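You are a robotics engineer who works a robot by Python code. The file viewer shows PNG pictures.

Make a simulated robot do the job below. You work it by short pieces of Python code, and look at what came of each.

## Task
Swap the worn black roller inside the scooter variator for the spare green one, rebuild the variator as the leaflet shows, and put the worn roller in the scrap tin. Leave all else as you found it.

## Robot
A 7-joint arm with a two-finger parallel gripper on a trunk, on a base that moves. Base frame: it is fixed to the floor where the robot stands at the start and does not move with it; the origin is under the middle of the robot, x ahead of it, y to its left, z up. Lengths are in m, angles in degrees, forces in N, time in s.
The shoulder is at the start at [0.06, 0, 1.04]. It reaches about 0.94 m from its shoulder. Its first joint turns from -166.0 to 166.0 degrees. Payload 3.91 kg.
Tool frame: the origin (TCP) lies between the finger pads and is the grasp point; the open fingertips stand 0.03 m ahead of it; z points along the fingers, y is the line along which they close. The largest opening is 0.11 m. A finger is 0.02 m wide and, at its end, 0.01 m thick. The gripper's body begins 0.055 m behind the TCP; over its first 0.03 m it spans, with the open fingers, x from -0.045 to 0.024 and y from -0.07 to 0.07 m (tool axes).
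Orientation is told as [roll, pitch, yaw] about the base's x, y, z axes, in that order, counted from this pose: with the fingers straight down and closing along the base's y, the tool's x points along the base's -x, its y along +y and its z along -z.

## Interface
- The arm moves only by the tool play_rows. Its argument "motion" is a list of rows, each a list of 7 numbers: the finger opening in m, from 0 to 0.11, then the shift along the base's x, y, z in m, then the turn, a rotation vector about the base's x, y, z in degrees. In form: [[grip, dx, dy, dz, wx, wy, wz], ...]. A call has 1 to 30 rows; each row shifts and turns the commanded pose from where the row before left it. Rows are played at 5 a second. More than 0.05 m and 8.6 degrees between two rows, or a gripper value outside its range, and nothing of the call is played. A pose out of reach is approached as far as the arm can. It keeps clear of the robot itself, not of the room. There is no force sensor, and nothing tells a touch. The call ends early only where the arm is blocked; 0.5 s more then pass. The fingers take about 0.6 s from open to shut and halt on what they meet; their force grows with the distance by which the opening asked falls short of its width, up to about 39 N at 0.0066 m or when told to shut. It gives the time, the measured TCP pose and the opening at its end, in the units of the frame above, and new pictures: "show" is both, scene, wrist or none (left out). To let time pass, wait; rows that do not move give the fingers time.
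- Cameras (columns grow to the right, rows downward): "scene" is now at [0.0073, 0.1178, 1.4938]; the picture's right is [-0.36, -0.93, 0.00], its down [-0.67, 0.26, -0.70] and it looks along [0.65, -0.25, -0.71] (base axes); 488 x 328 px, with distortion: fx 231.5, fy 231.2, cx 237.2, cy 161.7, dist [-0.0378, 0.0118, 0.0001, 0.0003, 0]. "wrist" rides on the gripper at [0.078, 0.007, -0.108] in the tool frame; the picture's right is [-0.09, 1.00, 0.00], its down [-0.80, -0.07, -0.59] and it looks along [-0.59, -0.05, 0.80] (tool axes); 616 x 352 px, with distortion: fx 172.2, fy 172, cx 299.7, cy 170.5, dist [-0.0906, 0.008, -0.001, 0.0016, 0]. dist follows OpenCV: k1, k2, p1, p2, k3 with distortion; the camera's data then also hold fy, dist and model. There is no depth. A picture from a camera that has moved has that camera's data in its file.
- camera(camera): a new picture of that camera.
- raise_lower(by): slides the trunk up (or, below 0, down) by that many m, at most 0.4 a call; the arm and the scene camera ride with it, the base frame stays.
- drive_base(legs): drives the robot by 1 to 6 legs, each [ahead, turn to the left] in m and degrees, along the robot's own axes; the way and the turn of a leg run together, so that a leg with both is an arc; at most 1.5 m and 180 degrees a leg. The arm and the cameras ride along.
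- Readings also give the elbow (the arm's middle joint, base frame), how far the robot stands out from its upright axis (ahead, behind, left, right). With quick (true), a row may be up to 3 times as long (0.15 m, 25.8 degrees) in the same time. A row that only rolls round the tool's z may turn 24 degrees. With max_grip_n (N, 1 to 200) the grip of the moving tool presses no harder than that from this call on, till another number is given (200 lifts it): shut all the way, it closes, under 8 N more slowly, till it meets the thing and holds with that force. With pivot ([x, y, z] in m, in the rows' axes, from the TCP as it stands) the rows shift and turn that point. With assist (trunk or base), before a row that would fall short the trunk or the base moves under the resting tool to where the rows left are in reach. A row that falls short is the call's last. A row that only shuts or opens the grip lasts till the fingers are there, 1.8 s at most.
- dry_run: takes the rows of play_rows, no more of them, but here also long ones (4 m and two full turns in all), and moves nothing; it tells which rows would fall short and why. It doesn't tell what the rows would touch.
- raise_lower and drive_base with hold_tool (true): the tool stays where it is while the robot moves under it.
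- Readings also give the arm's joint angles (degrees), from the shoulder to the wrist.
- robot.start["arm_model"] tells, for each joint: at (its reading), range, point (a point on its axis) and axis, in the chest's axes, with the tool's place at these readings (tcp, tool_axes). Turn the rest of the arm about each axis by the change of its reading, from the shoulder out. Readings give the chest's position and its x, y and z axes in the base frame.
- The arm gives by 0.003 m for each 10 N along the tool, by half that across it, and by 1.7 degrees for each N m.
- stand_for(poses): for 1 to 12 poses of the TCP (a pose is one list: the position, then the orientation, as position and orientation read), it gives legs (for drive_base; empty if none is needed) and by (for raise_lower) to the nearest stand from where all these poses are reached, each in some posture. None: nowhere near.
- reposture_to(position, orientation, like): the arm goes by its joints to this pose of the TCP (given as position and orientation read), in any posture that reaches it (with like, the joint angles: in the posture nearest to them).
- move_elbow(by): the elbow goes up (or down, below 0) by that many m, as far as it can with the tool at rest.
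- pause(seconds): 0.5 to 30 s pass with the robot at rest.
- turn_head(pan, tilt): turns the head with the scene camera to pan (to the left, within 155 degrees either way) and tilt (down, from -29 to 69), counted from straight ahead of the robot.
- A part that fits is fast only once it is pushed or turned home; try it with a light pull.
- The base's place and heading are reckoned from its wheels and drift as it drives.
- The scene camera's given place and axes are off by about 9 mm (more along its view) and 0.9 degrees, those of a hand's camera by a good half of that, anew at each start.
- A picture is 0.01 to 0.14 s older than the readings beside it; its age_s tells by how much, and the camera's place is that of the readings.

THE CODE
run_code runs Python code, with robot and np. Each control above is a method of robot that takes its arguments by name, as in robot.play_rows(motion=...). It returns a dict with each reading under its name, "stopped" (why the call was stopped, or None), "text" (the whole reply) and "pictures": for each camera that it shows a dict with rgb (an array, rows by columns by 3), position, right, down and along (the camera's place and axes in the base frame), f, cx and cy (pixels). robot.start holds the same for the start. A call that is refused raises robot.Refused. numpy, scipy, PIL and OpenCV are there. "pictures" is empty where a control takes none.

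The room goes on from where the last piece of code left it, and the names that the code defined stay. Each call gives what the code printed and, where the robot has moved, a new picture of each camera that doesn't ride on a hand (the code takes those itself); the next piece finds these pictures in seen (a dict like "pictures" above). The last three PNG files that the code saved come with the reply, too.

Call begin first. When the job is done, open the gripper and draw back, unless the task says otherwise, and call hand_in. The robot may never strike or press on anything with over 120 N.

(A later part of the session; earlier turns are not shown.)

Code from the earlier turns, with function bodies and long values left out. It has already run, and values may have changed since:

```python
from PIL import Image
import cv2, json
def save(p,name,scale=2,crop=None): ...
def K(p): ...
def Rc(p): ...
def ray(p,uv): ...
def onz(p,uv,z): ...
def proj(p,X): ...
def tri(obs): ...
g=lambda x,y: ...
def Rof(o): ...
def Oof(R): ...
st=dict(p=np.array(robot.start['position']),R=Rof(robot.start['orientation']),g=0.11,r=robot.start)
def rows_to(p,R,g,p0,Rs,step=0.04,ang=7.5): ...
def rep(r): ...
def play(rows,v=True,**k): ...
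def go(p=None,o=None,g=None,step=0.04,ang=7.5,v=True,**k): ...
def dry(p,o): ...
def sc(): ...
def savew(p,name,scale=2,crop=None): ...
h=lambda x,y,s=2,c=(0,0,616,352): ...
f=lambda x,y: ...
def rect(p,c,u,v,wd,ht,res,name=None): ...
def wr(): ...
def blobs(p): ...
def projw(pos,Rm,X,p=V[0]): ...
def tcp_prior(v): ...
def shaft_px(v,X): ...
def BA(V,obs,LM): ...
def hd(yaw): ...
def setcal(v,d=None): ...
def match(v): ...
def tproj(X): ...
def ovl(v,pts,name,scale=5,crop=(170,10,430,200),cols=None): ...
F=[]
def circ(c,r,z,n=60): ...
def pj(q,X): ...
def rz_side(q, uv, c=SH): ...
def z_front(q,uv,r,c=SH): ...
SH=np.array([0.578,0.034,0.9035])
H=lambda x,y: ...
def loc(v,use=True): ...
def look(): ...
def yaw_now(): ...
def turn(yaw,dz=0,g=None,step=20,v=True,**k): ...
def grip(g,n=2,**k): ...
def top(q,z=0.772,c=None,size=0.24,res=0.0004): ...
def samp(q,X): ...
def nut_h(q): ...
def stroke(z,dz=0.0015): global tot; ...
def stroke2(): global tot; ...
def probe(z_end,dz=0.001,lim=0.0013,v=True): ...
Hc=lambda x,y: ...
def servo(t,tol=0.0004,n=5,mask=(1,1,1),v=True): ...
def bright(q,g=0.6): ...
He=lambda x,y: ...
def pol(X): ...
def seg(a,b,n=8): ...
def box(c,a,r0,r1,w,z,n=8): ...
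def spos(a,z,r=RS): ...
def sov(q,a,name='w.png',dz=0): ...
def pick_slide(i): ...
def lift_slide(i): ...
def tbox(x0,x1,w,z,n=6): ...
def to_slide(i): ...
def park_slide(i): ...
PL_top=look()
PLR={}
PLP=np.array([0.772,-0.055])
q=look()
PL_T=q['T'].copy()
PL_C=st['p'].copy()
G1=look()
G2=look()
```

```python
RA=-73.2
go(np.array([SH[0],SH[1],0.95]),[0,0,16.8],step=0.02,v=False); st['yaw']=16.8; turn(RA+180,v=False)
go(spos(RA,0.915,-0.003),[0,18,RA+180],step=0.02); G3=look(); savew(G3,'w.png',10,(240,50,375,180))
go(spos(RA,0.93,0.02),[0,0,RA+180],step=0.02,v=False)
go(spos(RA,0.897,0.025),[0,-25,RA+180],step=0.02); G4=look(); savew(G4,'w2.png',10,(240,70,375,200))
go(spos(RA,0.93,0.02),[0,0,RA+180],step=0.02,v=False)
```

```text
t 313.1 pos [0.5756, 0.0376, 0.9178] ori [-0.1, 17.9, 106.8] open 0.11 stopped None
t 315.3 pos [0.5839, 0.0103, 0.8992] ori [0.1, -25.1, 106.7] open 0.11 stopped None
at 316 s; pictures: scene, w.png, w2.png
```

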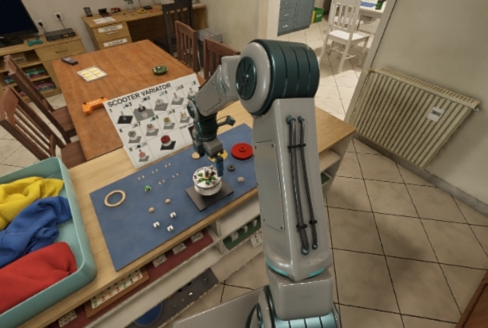

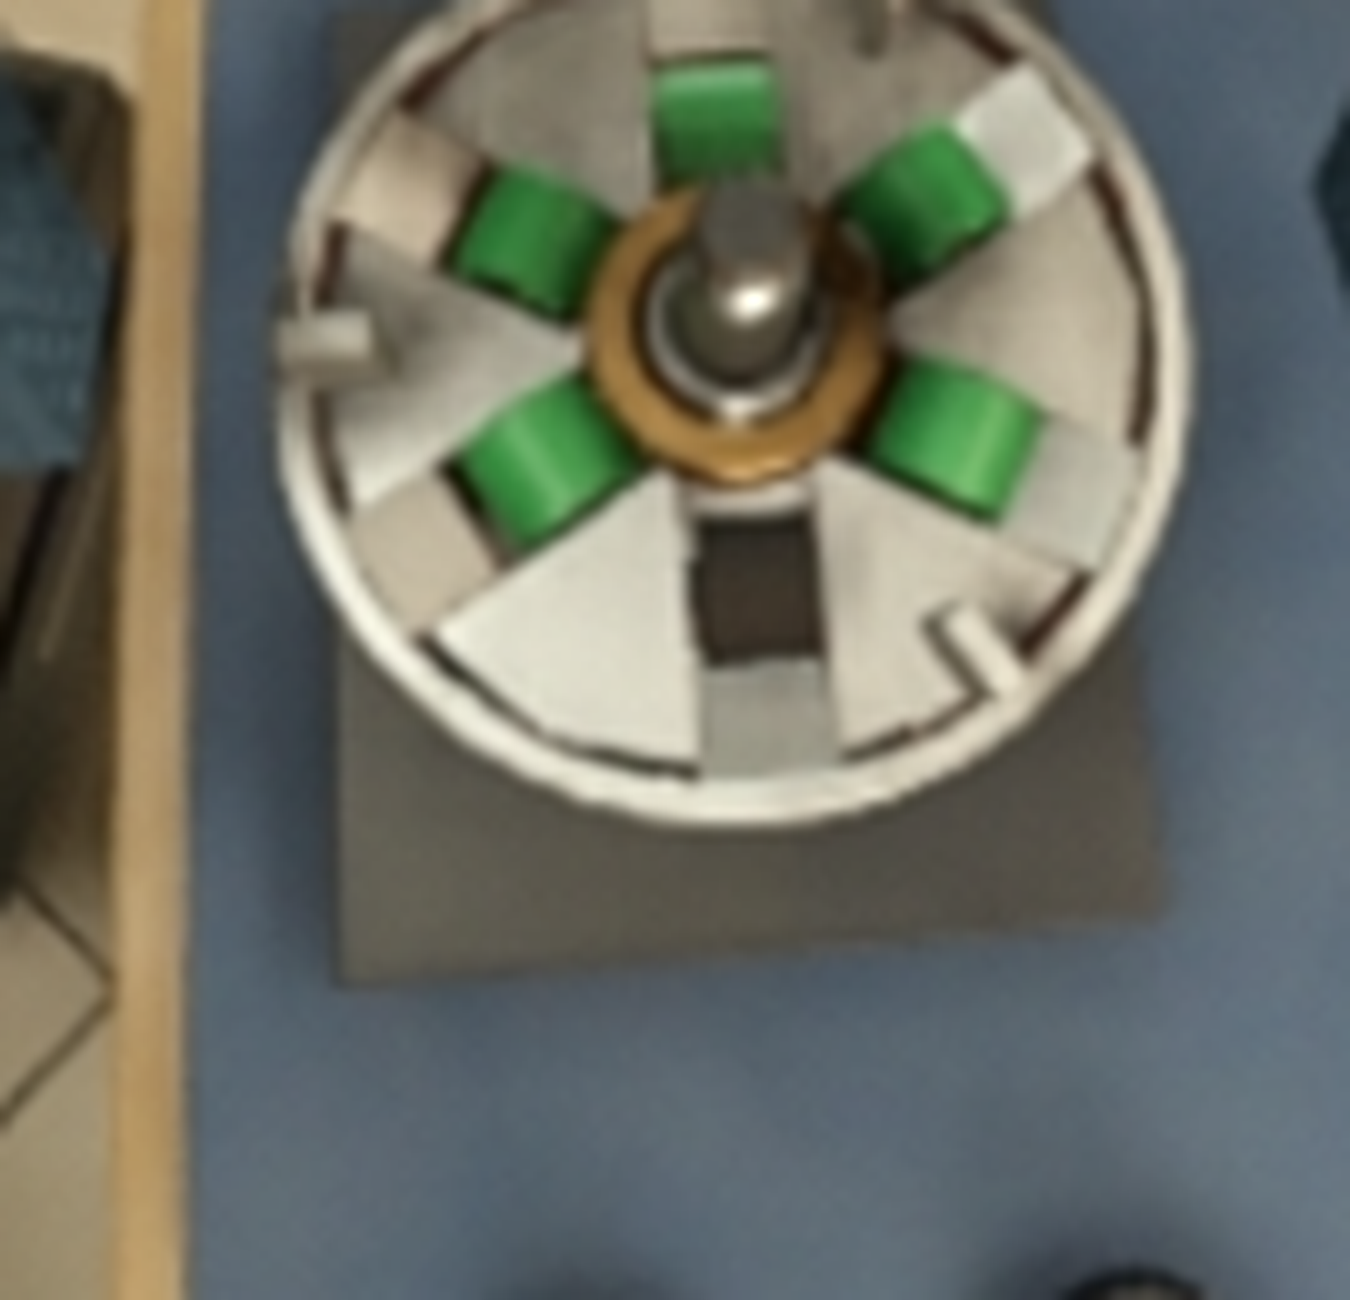

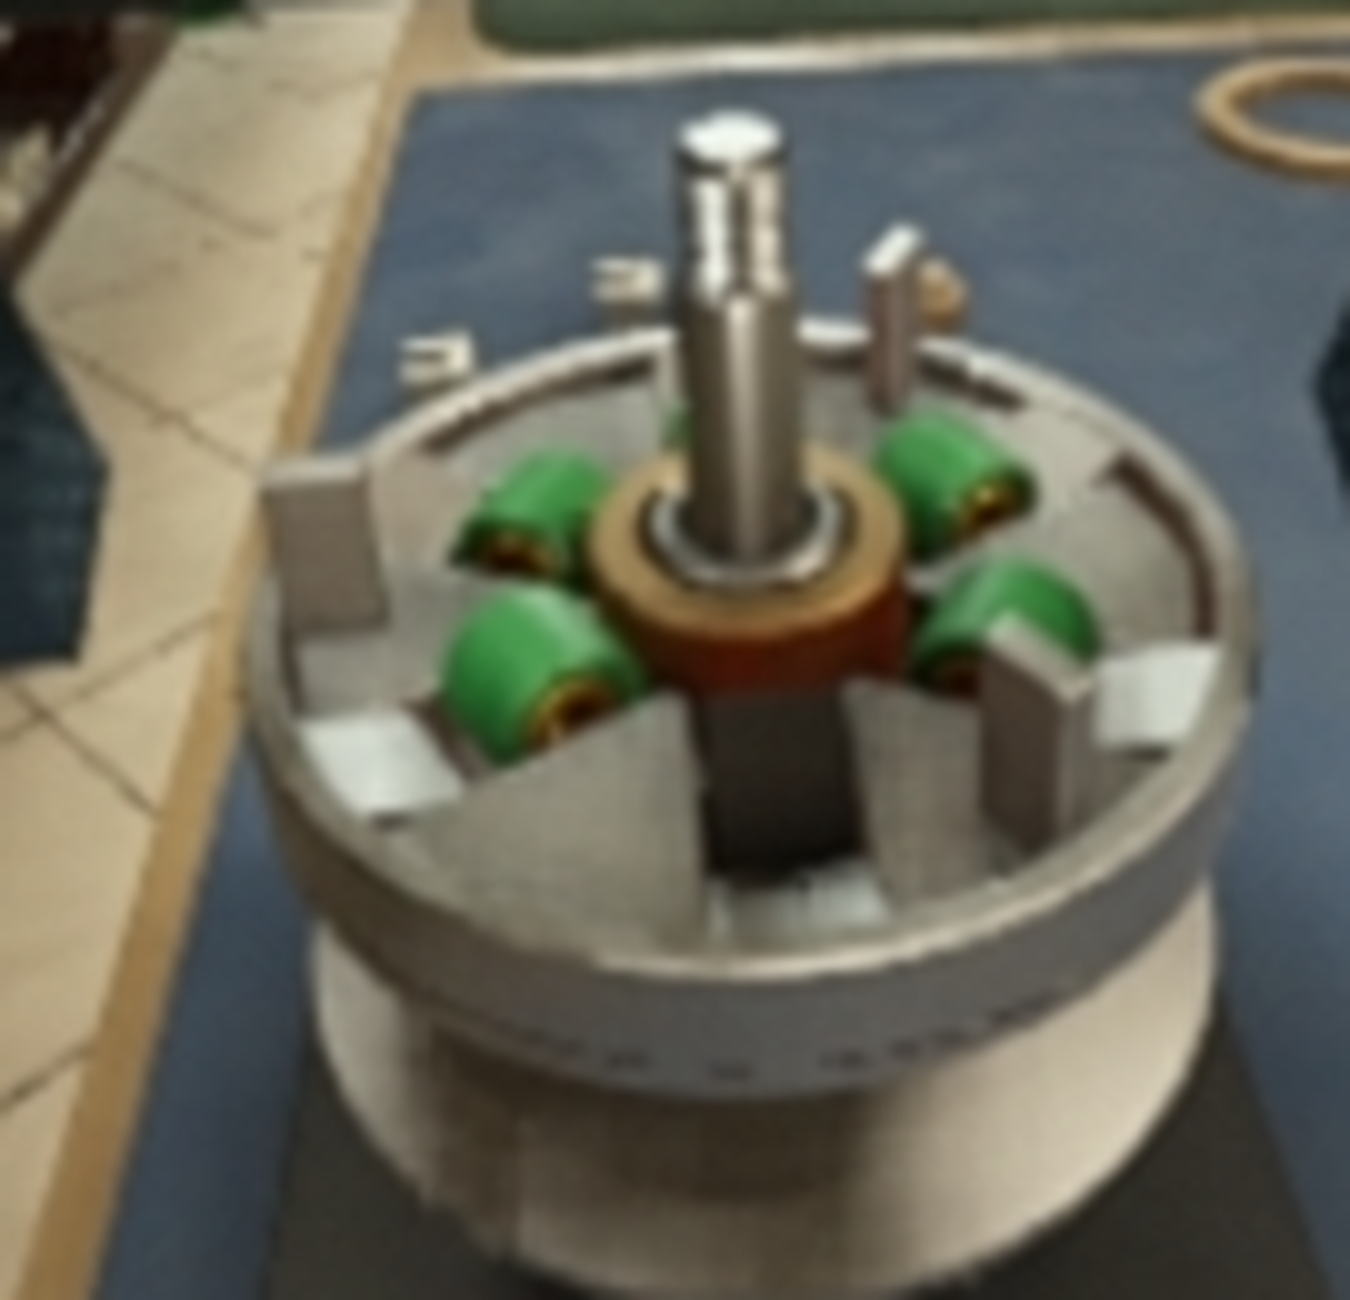

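```python
cG=(240,50,375,180);Hg=lambda x,y:h(x,y,10,cG);H4=lambda x,y:h(x,y,10,(240,70,375,200))
def ut(X,a=None):
    a=RA if a is None else a; d=X-np.array([SH[0],SH[1],0]); return np.round([d@hd(a)*1e3,d@hd(a+90)*1e3,X[2]*1e3],1)
for n,o in dict(shaft=[(G1,Hg(738,418)),(G2,Hg(716,116)),(G3,Hg(752,230)),(G4,H4(732,138))],
  hub=[(G1,Hg(733,503)),(G2,Hg(737,528)),(G3,Hg(738,335)),(G4,H4(747,538))],
  tipL=[(G1,Hg(868,575)),(G3,Hg(675,470)),(G4,H4(682,693))],
  tipR=[(G1,Hg(858,410)),(G3,Hg(822,462)),(G4,H4(845,682))],
  outL=[(G1,Hg(1148,540)),(G2,Hg(1222,597)),(G3,Hg(698,755))],
  postin=[(G1,Hg(1028,270)),(G2,Hg(1033,275)),(G3,Hg(955,617)),(G4,H4(1000,632))],
  postout=[(G1,Hg(1105,225)),(G2,Hg(1108,243)),(G3,Hg(1012,690)),(G4,H4(1080,690))],
  post2in=[(G1,Hg(768,882)),(G2,Hg(776,745)),(G3,Hg(370,335)),(G4,H4(365,462))],
  ).items():
    X,e=tri(o); print(n,ut(X),pol(X),e)
def W(u,t,z,a=None):
    a=RA if a is None else a; return np.array([SH[0],SH[1],0])+hd(a)*u*1e-3+hd(a+90)*t*1e-3+[0,0,z*1e-3]
def roller(a,u,z,D=16,L=13,t0=0,n=24):
    return np.array([W(u+D/2*np.cos(b),t0+s*L/2,z+D/2*np.sin(b),a) for s in(-1,1) for b in np.linspace(-.2,np.pi+.2,n)])
def flat(q,z,name=None,size=0.07,res=0.0001,cu=22):
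    return rect(q,W(cu,0,z),hd(RA+90),hd(RA),size,size,res,name)
ims=[]
for q in (G3,G1):
    row=[]
    for z in (855,873):
        im=flat(q,z).copy()
        for k in range(-30,31,5):
            for j in range(-10,56,5): cv2.circle(im,(350+k*10,350+(j-22)*10),2 if (k%10==0 and j%10==0) else 1,(255,0,0) if (k==0 or j==0) else (0,0,255),-1)
        row.append(im)
    ims.append(np.hstack(row))
Image.fromarray(np.vstack(ims)).save('w.png')
```

```text
shaft [ -0.1   0.9 902.7] r 0.0009 a 22.1 z 0.9027 [0.0002, 0.0006, 0.0007, 0.0001]
hub [  0.2   0.6 860. ] r 0.0006 a -1.5 z 0.8600 [0.0001, 0.0006, 0.0007, 0.0003]
tipL [ 13.8  -6.9 853.3] r 0.0155 a -99.8 z 0.8533 [0.0002, 0.0003, 0.0003]
tipR [ 14.4   9.1 853.9] r 0.0171 a -41.0 z 0.8539 [0.0013, 0.0007, 0.0007]
outL [ 43.4  -6.6 853.4] r 0.0439 a -81.8 z 0.8534 [0.0009, 0.0003, 0.0008]
postin [ 31.2  18.9 872.4] r 0.0365 a -42.0 z 0.8724 [0.0006, 0.0006, 0.0008, 0.0002]
postout [ 39.2  23.1 872.9] r 0.0455 a -42.7 z 0.8729 [0.0005, 0.0001, 0.0008, 0.0003]
post2in [  0.3 -35.2 872.4] r 0.0352 a -162.7 z 0.8724 [0.0002, 0.0003, 0.0008, 0.0005]
at 316 s; pictures: w.png
```

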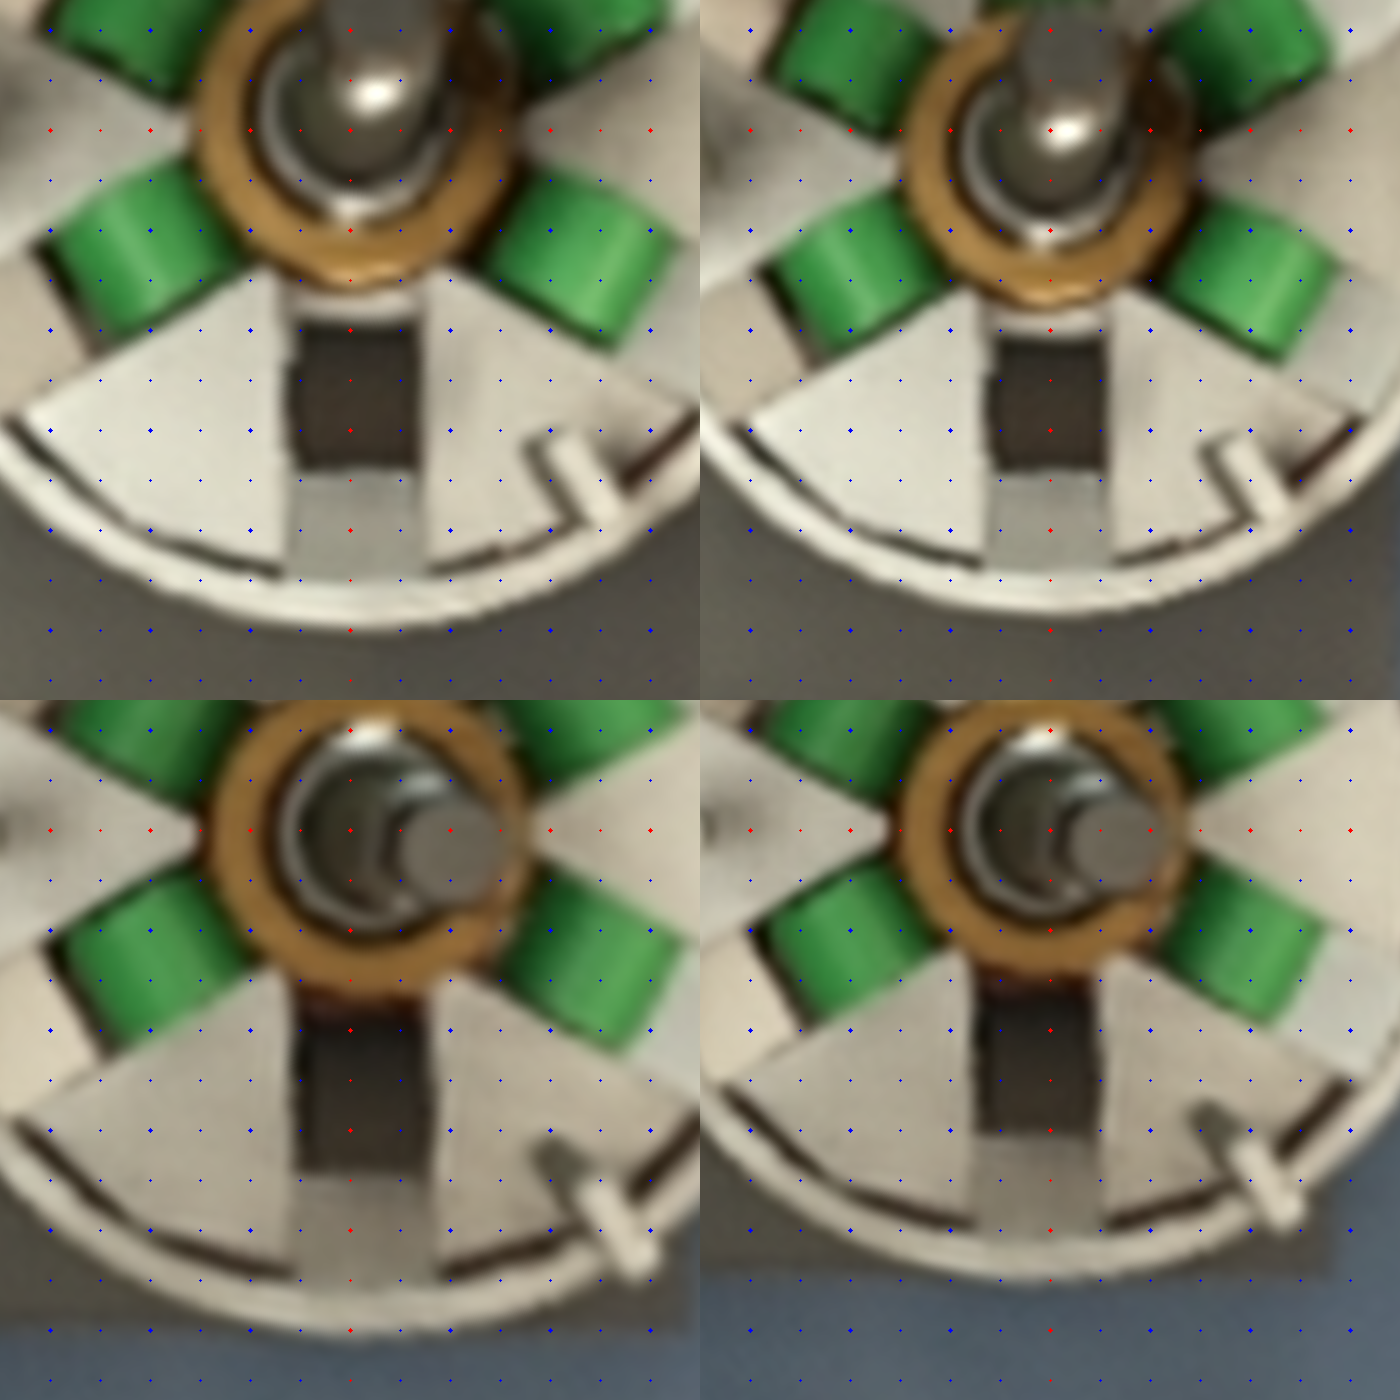

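```python
st['yaw']=RA+180
go(W(29,-0.6,925),g=0.0155,v=False); grip(0.0155,2,v=False); go(W(29,-0.6,908),step=0.005,v=False)
q=servo(W(29,-0.6,906),n=4); print(q['open'],st['r']['orientation'])
def fing(q,z=0.03):
    y=q['open']/2
    return np.vstack([tproj(tbox(-.01,.01,.01,z,10)+[0,s*(y+.005),0]) for s in(-1,1)])
def model(q,t0=0.5):
    post=np.array([W(r,w,872.6,RA+30)+hd(RA+90)*t0*1e-3 for r,w in [(r,w) for r in np.linspace(36,45,7) for w in(-1.6,1.6)]])
    pk=np.array([W(u,t0+s*7.25,853.5) for u in np.arange(15,45,2.) for s in(-1,1)])
    return [pj(q,post),pj(q,pk),pj(q,roller(RA,26.5,853,15,13,t0,12))]
ovl(q,model(q)+[fing(q)],'w.png',16,(270,115,345,190));
```

```text
servo 3 [0.5868 0.0066 0.9055] err [-1.015  -0.506   0.4738] cmd [0.587  0.0064 0.9045]
0.0152 [0.2, 0.0, 106.7]
at 322 s; pictures: scene, w.png
```

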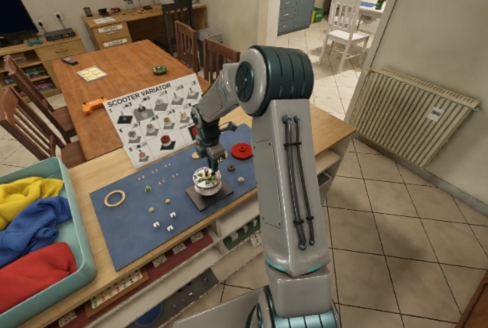

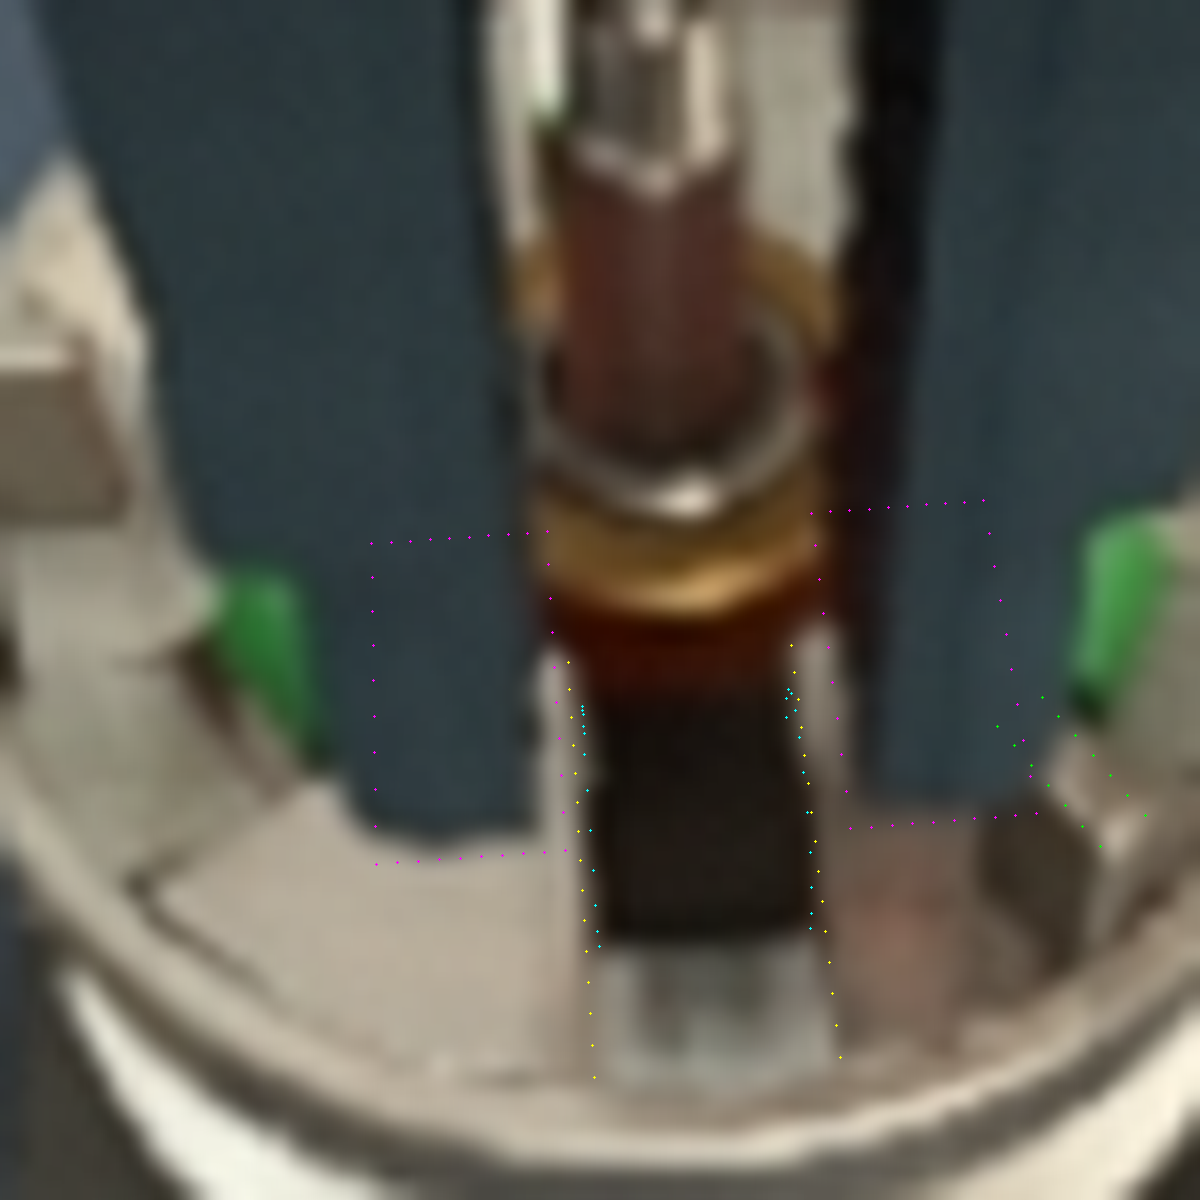

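```python
def mv(du=0,dt=0,dz=0,g=None,step=0.002,v=False,**k): return go(st['p']+(hd(RA)*du+hd(RA+90)*dt+np.array([0,0,dz]))*1e-3,g=g,step=step,v=v,**k)
mv(dt=-3); mv(dz=-11); T=[look()]; print(ut(T[-1]['T']),ut(st['p']))
for k in range(3):
    mv(dt=1); T.append(look()); print(ut(T[-1]['T']),ut(st['p']))
ims=[ovl(q,model(q),None,10,(272,120,340,180)) for q in T]
Image.fromarray(np.vstack([np.hstack(ims[:2]),np.hstack(ims[2:])])).save('w.png')
```

```text
[ 27.6  -3.  893.8] [ 29.   -2.4 893.5]
[ 28.9  -1.9 894.7] [ 29.   -1.4 893.5]
[ 29.   -1.9 894.6] [ 29.   -0.4 893.5]
[ 28.6   0.2 893.7] [ 29.    0.6 893.5]
at 325 s; pictures: scene, w.png
```

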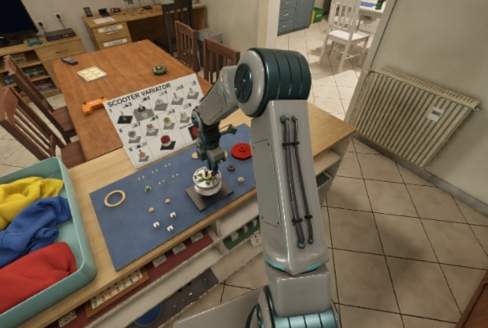

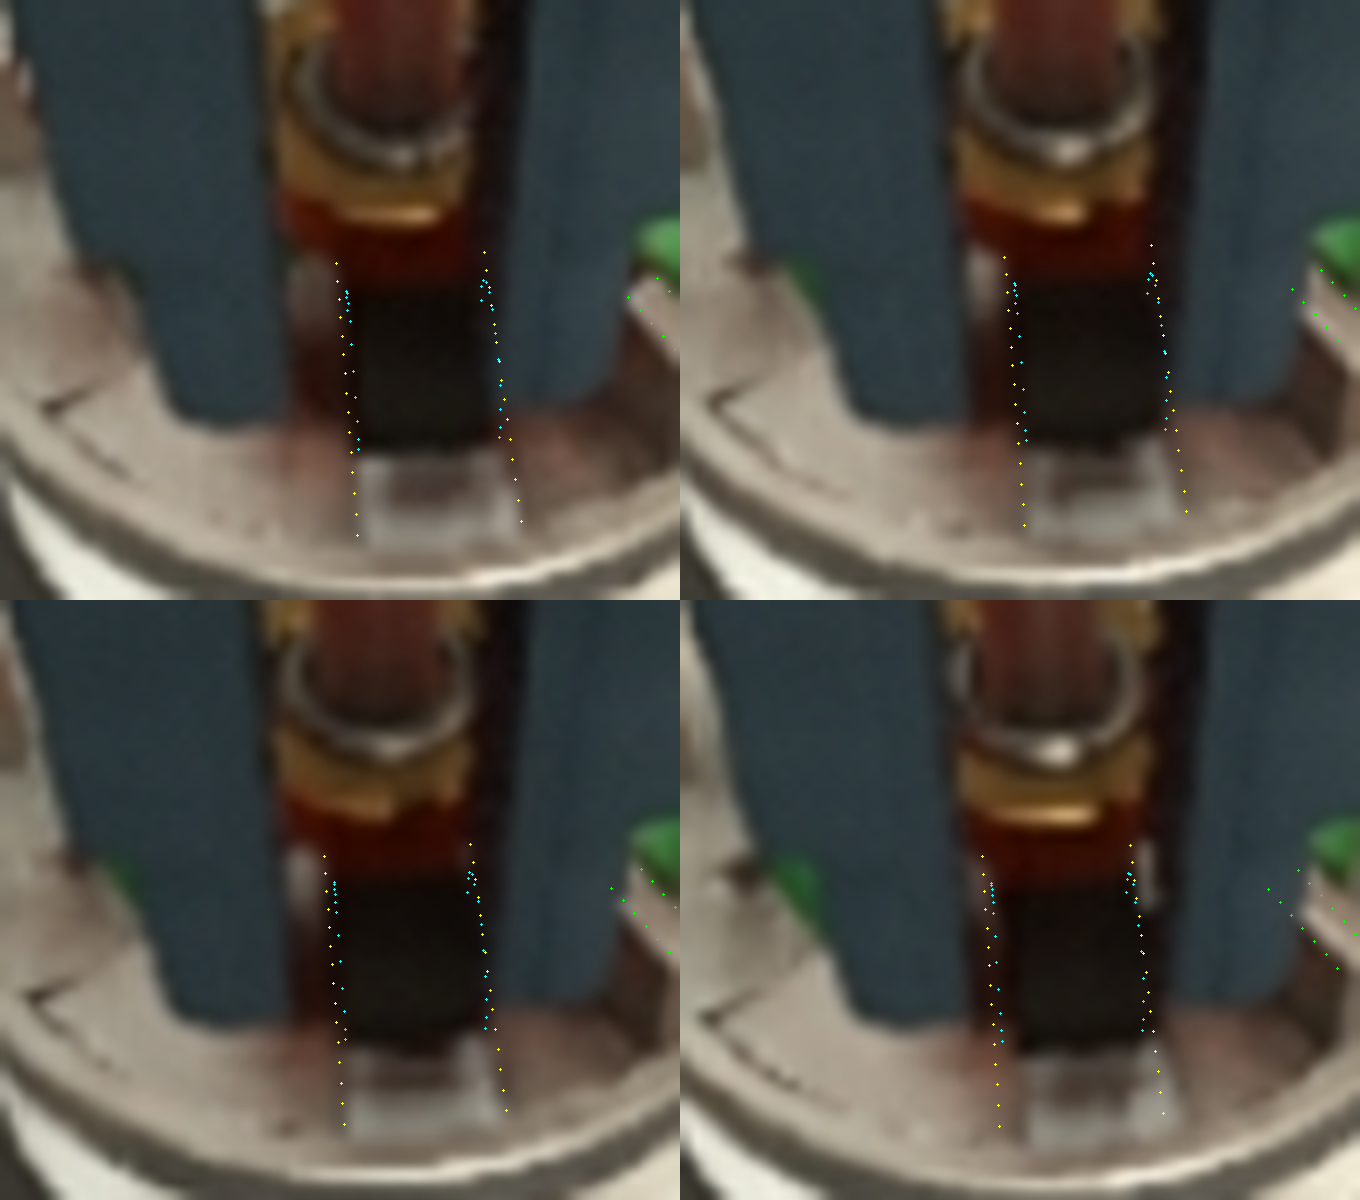

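```python
def toolflat(q,z,size=0.04,res=0.00005,gam=0.55):
    c=q['T']+q['TR'][:,2]*((q['T'][2]-z)/-q['TR'][2,2]); ry=-q['TR'][:,1].copy(); ry[2]=0; ry/=np.linalg.norm(ry); rx=np.cross(ry,[0,0,1.])
    im=rect(bright(q,gam),c,ry,rx,size,size,res).copy(); n=im.shape[0]//2; s=int(round(0.001/res))
    for k in range(-int(size*500)+1,int(size*500)):
        for j in (-10,-5,0,5,10,15):
            cv2.circle(im,(n+k*s,n+j*s),2 if k%5==0 else 1,(255,0,0) if k==0 else ((0,255,255) if k%5==0 else (255,255,0)),-1)
    return im
Image.fromarray(np.hstack([toolflat(T[3],0.8535,0.036),toolflat(T[3],0.8585,0.036)])).save('w.png')
```

```text
at 325 s; pictures: w.png
```

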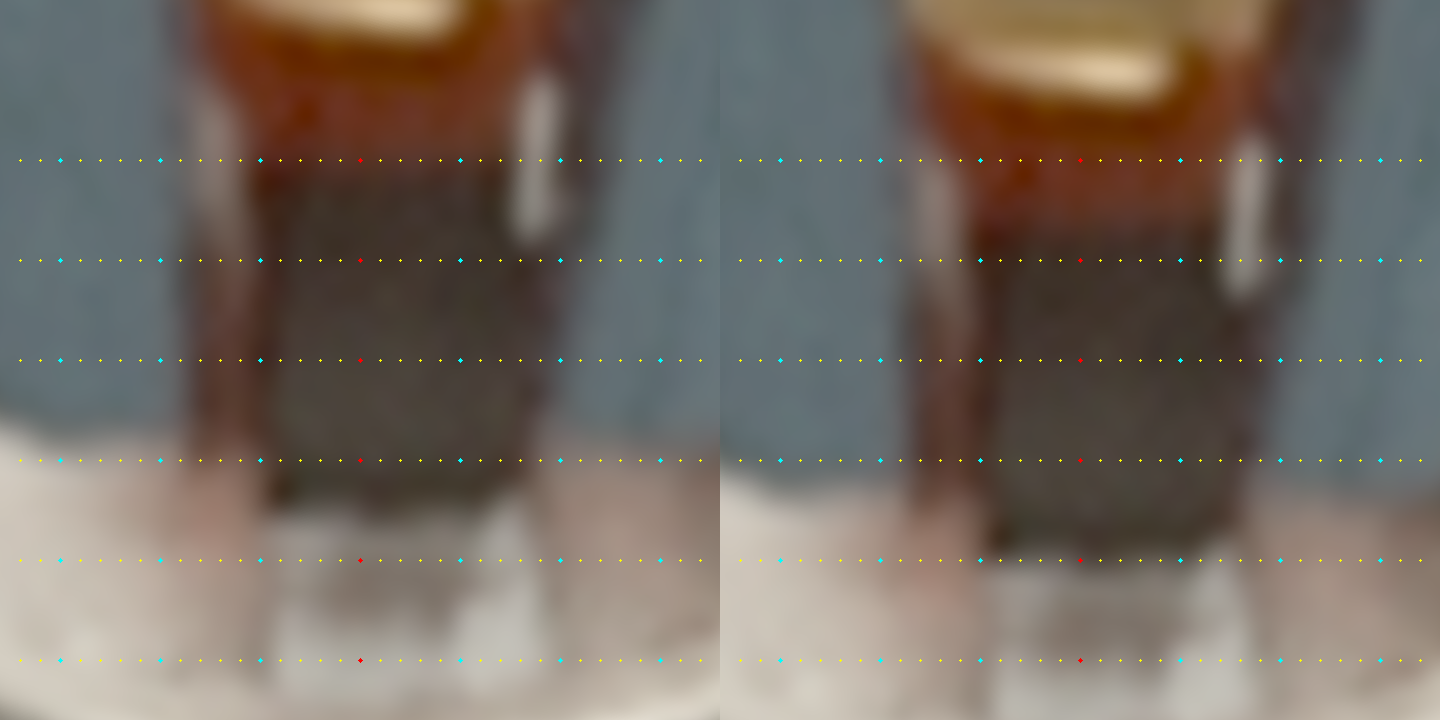

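```python
mv(du=1.5); T2=[look()]; print(ut(T2[-1]['T']),ut(st['p']))
for k in range(5):
    mv(dz=-1.5); T2.append(look()); print(ut(T2[-1]['T']),ut(st['p']),T2[-1]['open'],st['r']['orientation'])
    if T2[-1]['T'][2]-st['p'][2]>0.0028: break
ims=[ovl(bright(q,.7),[],None,7,(272,120,340,180)) for q in T2]
while len(ims)<6: ims.append(ims[0]*0)
Image.fromarray(np.vstack([np.hstack(ims[:3]),np.hstack(ims[3:])])).save('w.png')
```

```text
[ 29.7   0.1 894.8] [ 30.5   0.6 893.5]
[ 30.2  -0.1 893.6] [ 30.5   0.6 892. ] 0.0158 [0.2, 0.0, 106.7]
[ 29.3   0.5 892.1] [ 30.5   0.6 890.5] 0.0158 [0.2, 0.0, 106.7]
[ 28.5  -0.2 890.5] [ 30.5   0.6 889. ] 0.0159 [0.2, 0.0, 106.7]
[ 29.9   0.3 889.6] [ 30.5   0.6 887.5] 0.0159 [0.2, 0.0, 106.7]
[ 30.    0.2 889.2] [ 30.5   0.6 886. ] 0.0159 [0.1, -0.1, 106.7]
at 329 s; pictures: scene, w.png
```

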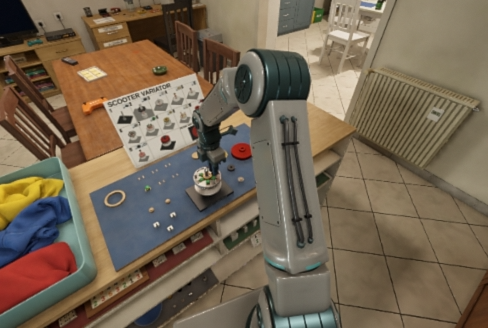

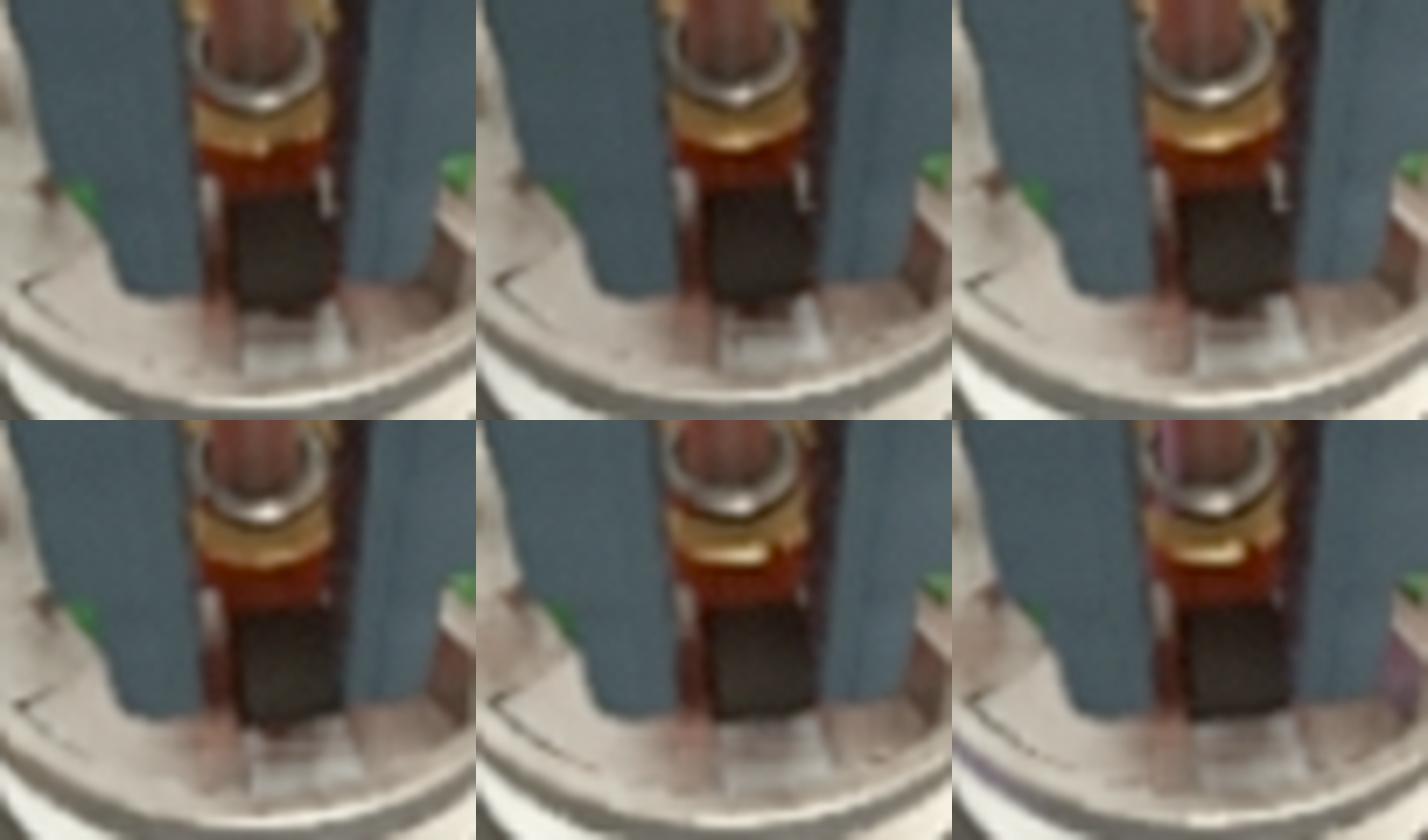

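```python
mv(dz=4); q=look(); print(ut(q['T']),ut(st['p']))
Image.fromarray(np.hstack([toolflat(T2[-1],0.8535,0.036),toolflat(q,0.8535,0.036)])).save('w.png')
ims=[]
for v,cr_ in ((F[2],(285,125,335,165)),(q,(268,125,338,165))):
    y=v['open']/2
    fq=[[.01,s*(y+w_),z] for w_ in (0,.01) for s in (-1,1) for z in np.arange(-.01,.0301,.005)]
    ims.append(ovl(bright(v,.7),[tproj(fq)],None,16 if v is F[2] else 16,cr_))
Image.fromarray(np.hstack(ims)).save('w2.png')
```

```text
[ 30.5   0.5 890.7] [ 30.5   0.6 890. ]
at 330 s; pictures: scene, w.png, w2.png
```

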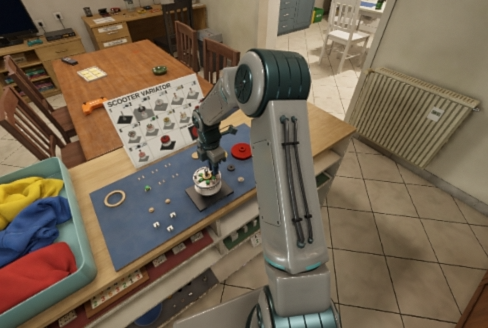

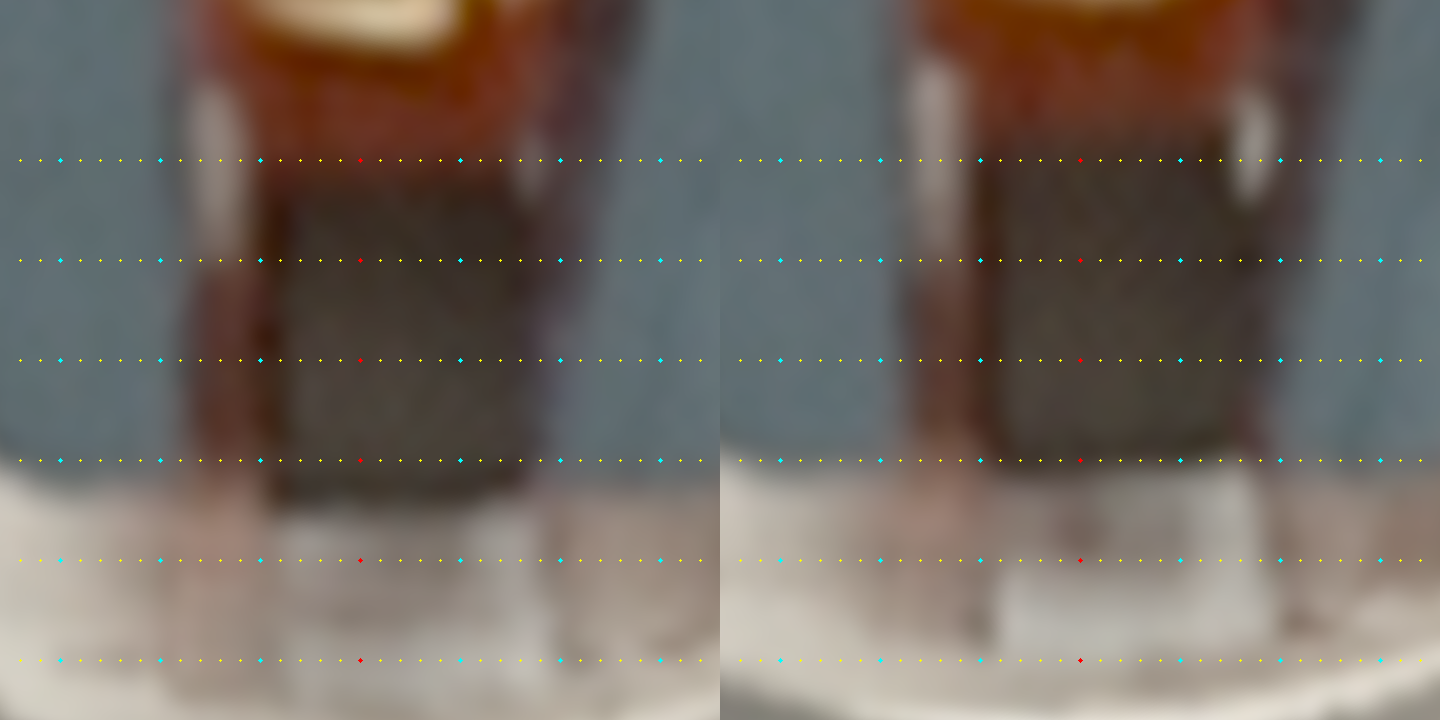

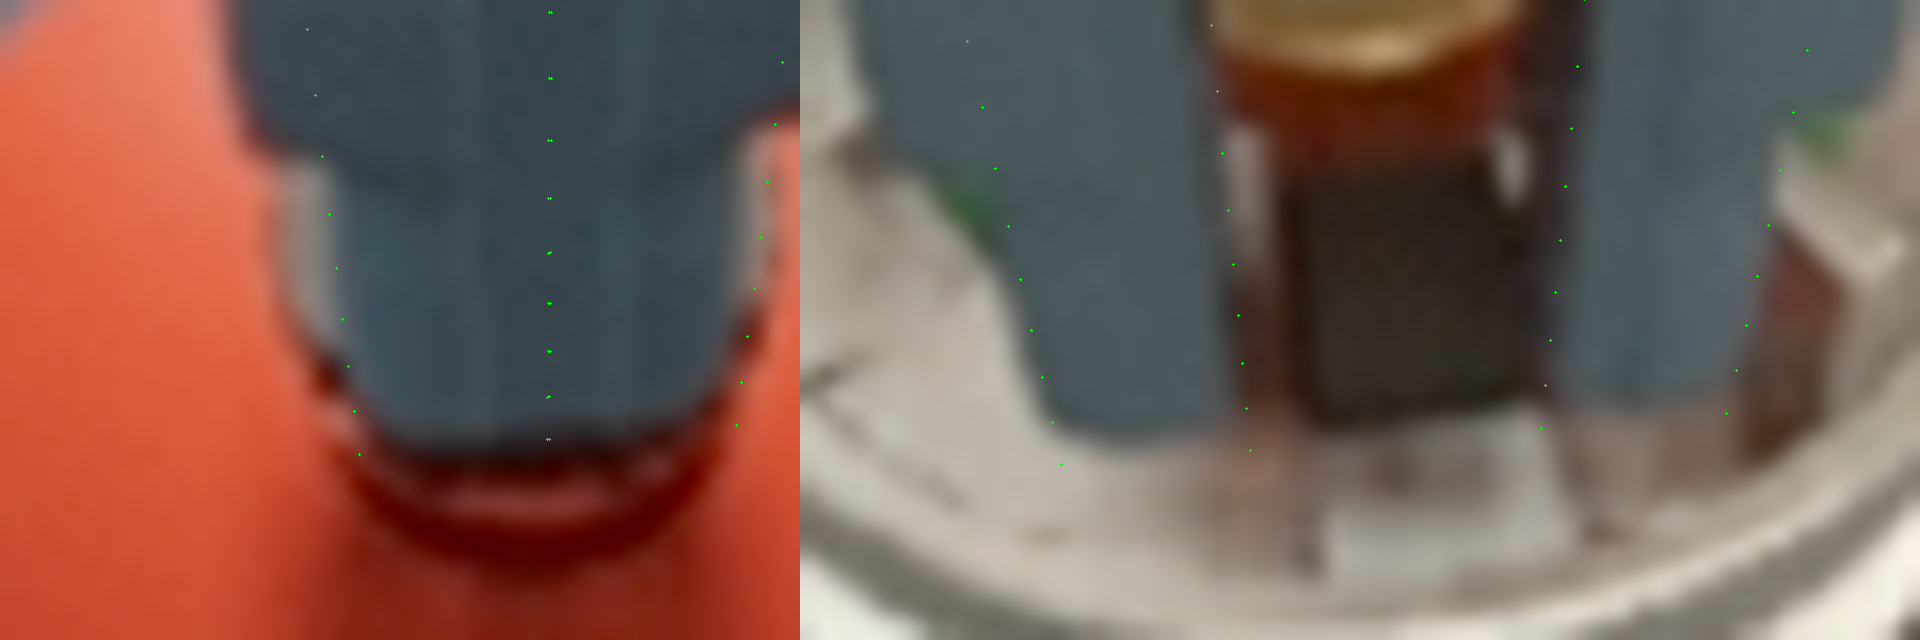

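```python
RA2=RA+3.7; FC=SH[:2]+hd(RA+90)[:2]*0.0004
def pk(u,t,z): return np.array([*FC,0])+(hd(RA2)*u+hd(RA2+90)*t+np.array([0,0,z]))*1e-3
def unpk(X): d=X-np.array([*FC,0]); return np.round([d@hd(RA2)*1e3,d@hd(RA2+90)*1e3,X[2]*1e3],1)
def tipgo(u,t,z,dl,th,ph=0,step=0.002,ang=2.5,g=None,**k):
    R=Rof([ph,th,RA2+180+dl]); go(pk(u,t,z)-R[:,2]*0.03,R,g=g,step=step,ang=ang,v=False,**k); st['yaw']=RA2+180+dl
    q=look(); q['tip']=q['T']+q['TR'][:,2]*0.03; print('cmd',(u,t,z,dl,th,ph),'tip',unpk(q['tip']),'open',q['open']); return q
def sheet(qs,name='w.png',sc=7,cr_=(272,120,340,180),gam=.7,cols=3):
    ims=[ovl(bright(q,gam),[],None,sc,cr_) for q in qs]
    while len(ims)%cols: ims.append(ims[0]*0)
    Image.fromarray(np.vstack([np.hstack(ims[i:i+cols]) for i in range(0,len(ims),cols)])).save(name)
print(unpk(st['p']))
mv(dz=3,dt=-1)
Q=[tipgo(32,-3,863,-8,8)]
Q.append(tipgo(32,-1.6,861,-8,8))
for z in (859,857.5,856):
    Q.append(tipgo(32,-1.5,z,-8,8))
sheet(Q)
```

```text
[ 30.5  -1.7 890. ]
cmd (32, -3, 863, -8, 8, 0) tip [ 30.8  -3.7 864.2] open 0.0158
cmd (32, -1.6, 861, -8, 8, 0) tip [ 31.3  -2.6 862. ] open 0.0158
cmd (32, -1.5, 859, -8, 8, 0) tip [ 31.3  -2.6 860.5] open 0.0158
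cmd (32, -1.5, 857.5, -8, 8, 0) tip [ 31.4  -1.9 859.8] open 0.0159
cmd (32, -1.5, 856, -8, 8, 0) tip [ 32.2  -2.5 857.2] open 0.0158
at 335 s; pictures: scene, w.png
```

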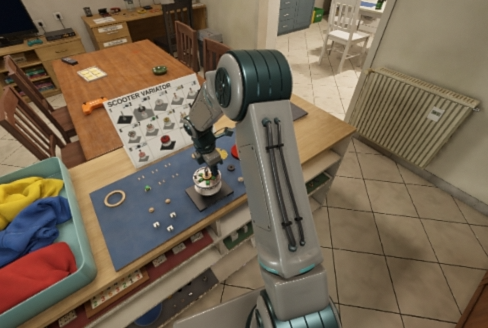

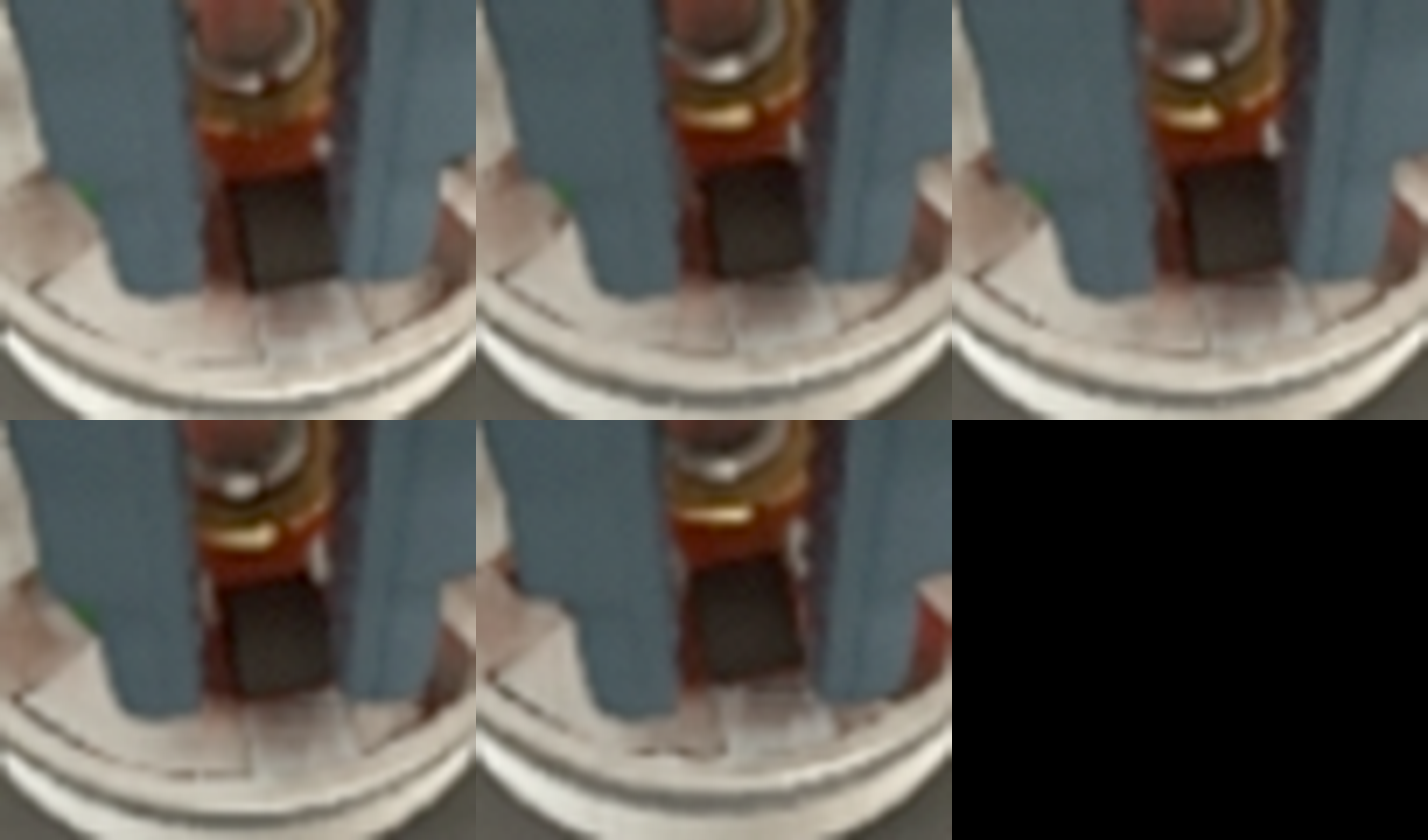

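```python
Q=[tipgo(31.2,-1.6,855.5,-4,5,step=0.001,ang=1.5)]
Q.append(tipgo(30.3,-1.6,854.2,-1,3,step=0.001,ang=1.5))
sheet(Q,sc=10,cols=2,cr_=(270,115,342,180))
Image.fromarray(toolflat(Q[-1],0.8535,0.05)).save('w2.png')
```

```text
cmd (31.2, -1.6, 855.5, -4, 5, 0) tip [ 31.2  -2.5 856.7] open 0.0158
cmd (30.3, -1.6, 854.2, -1, 3, 0) tip [ 29.2  -2.4 854.9] open 0.0155
at 337 s; pictures: scene, w.png, w2.png
```

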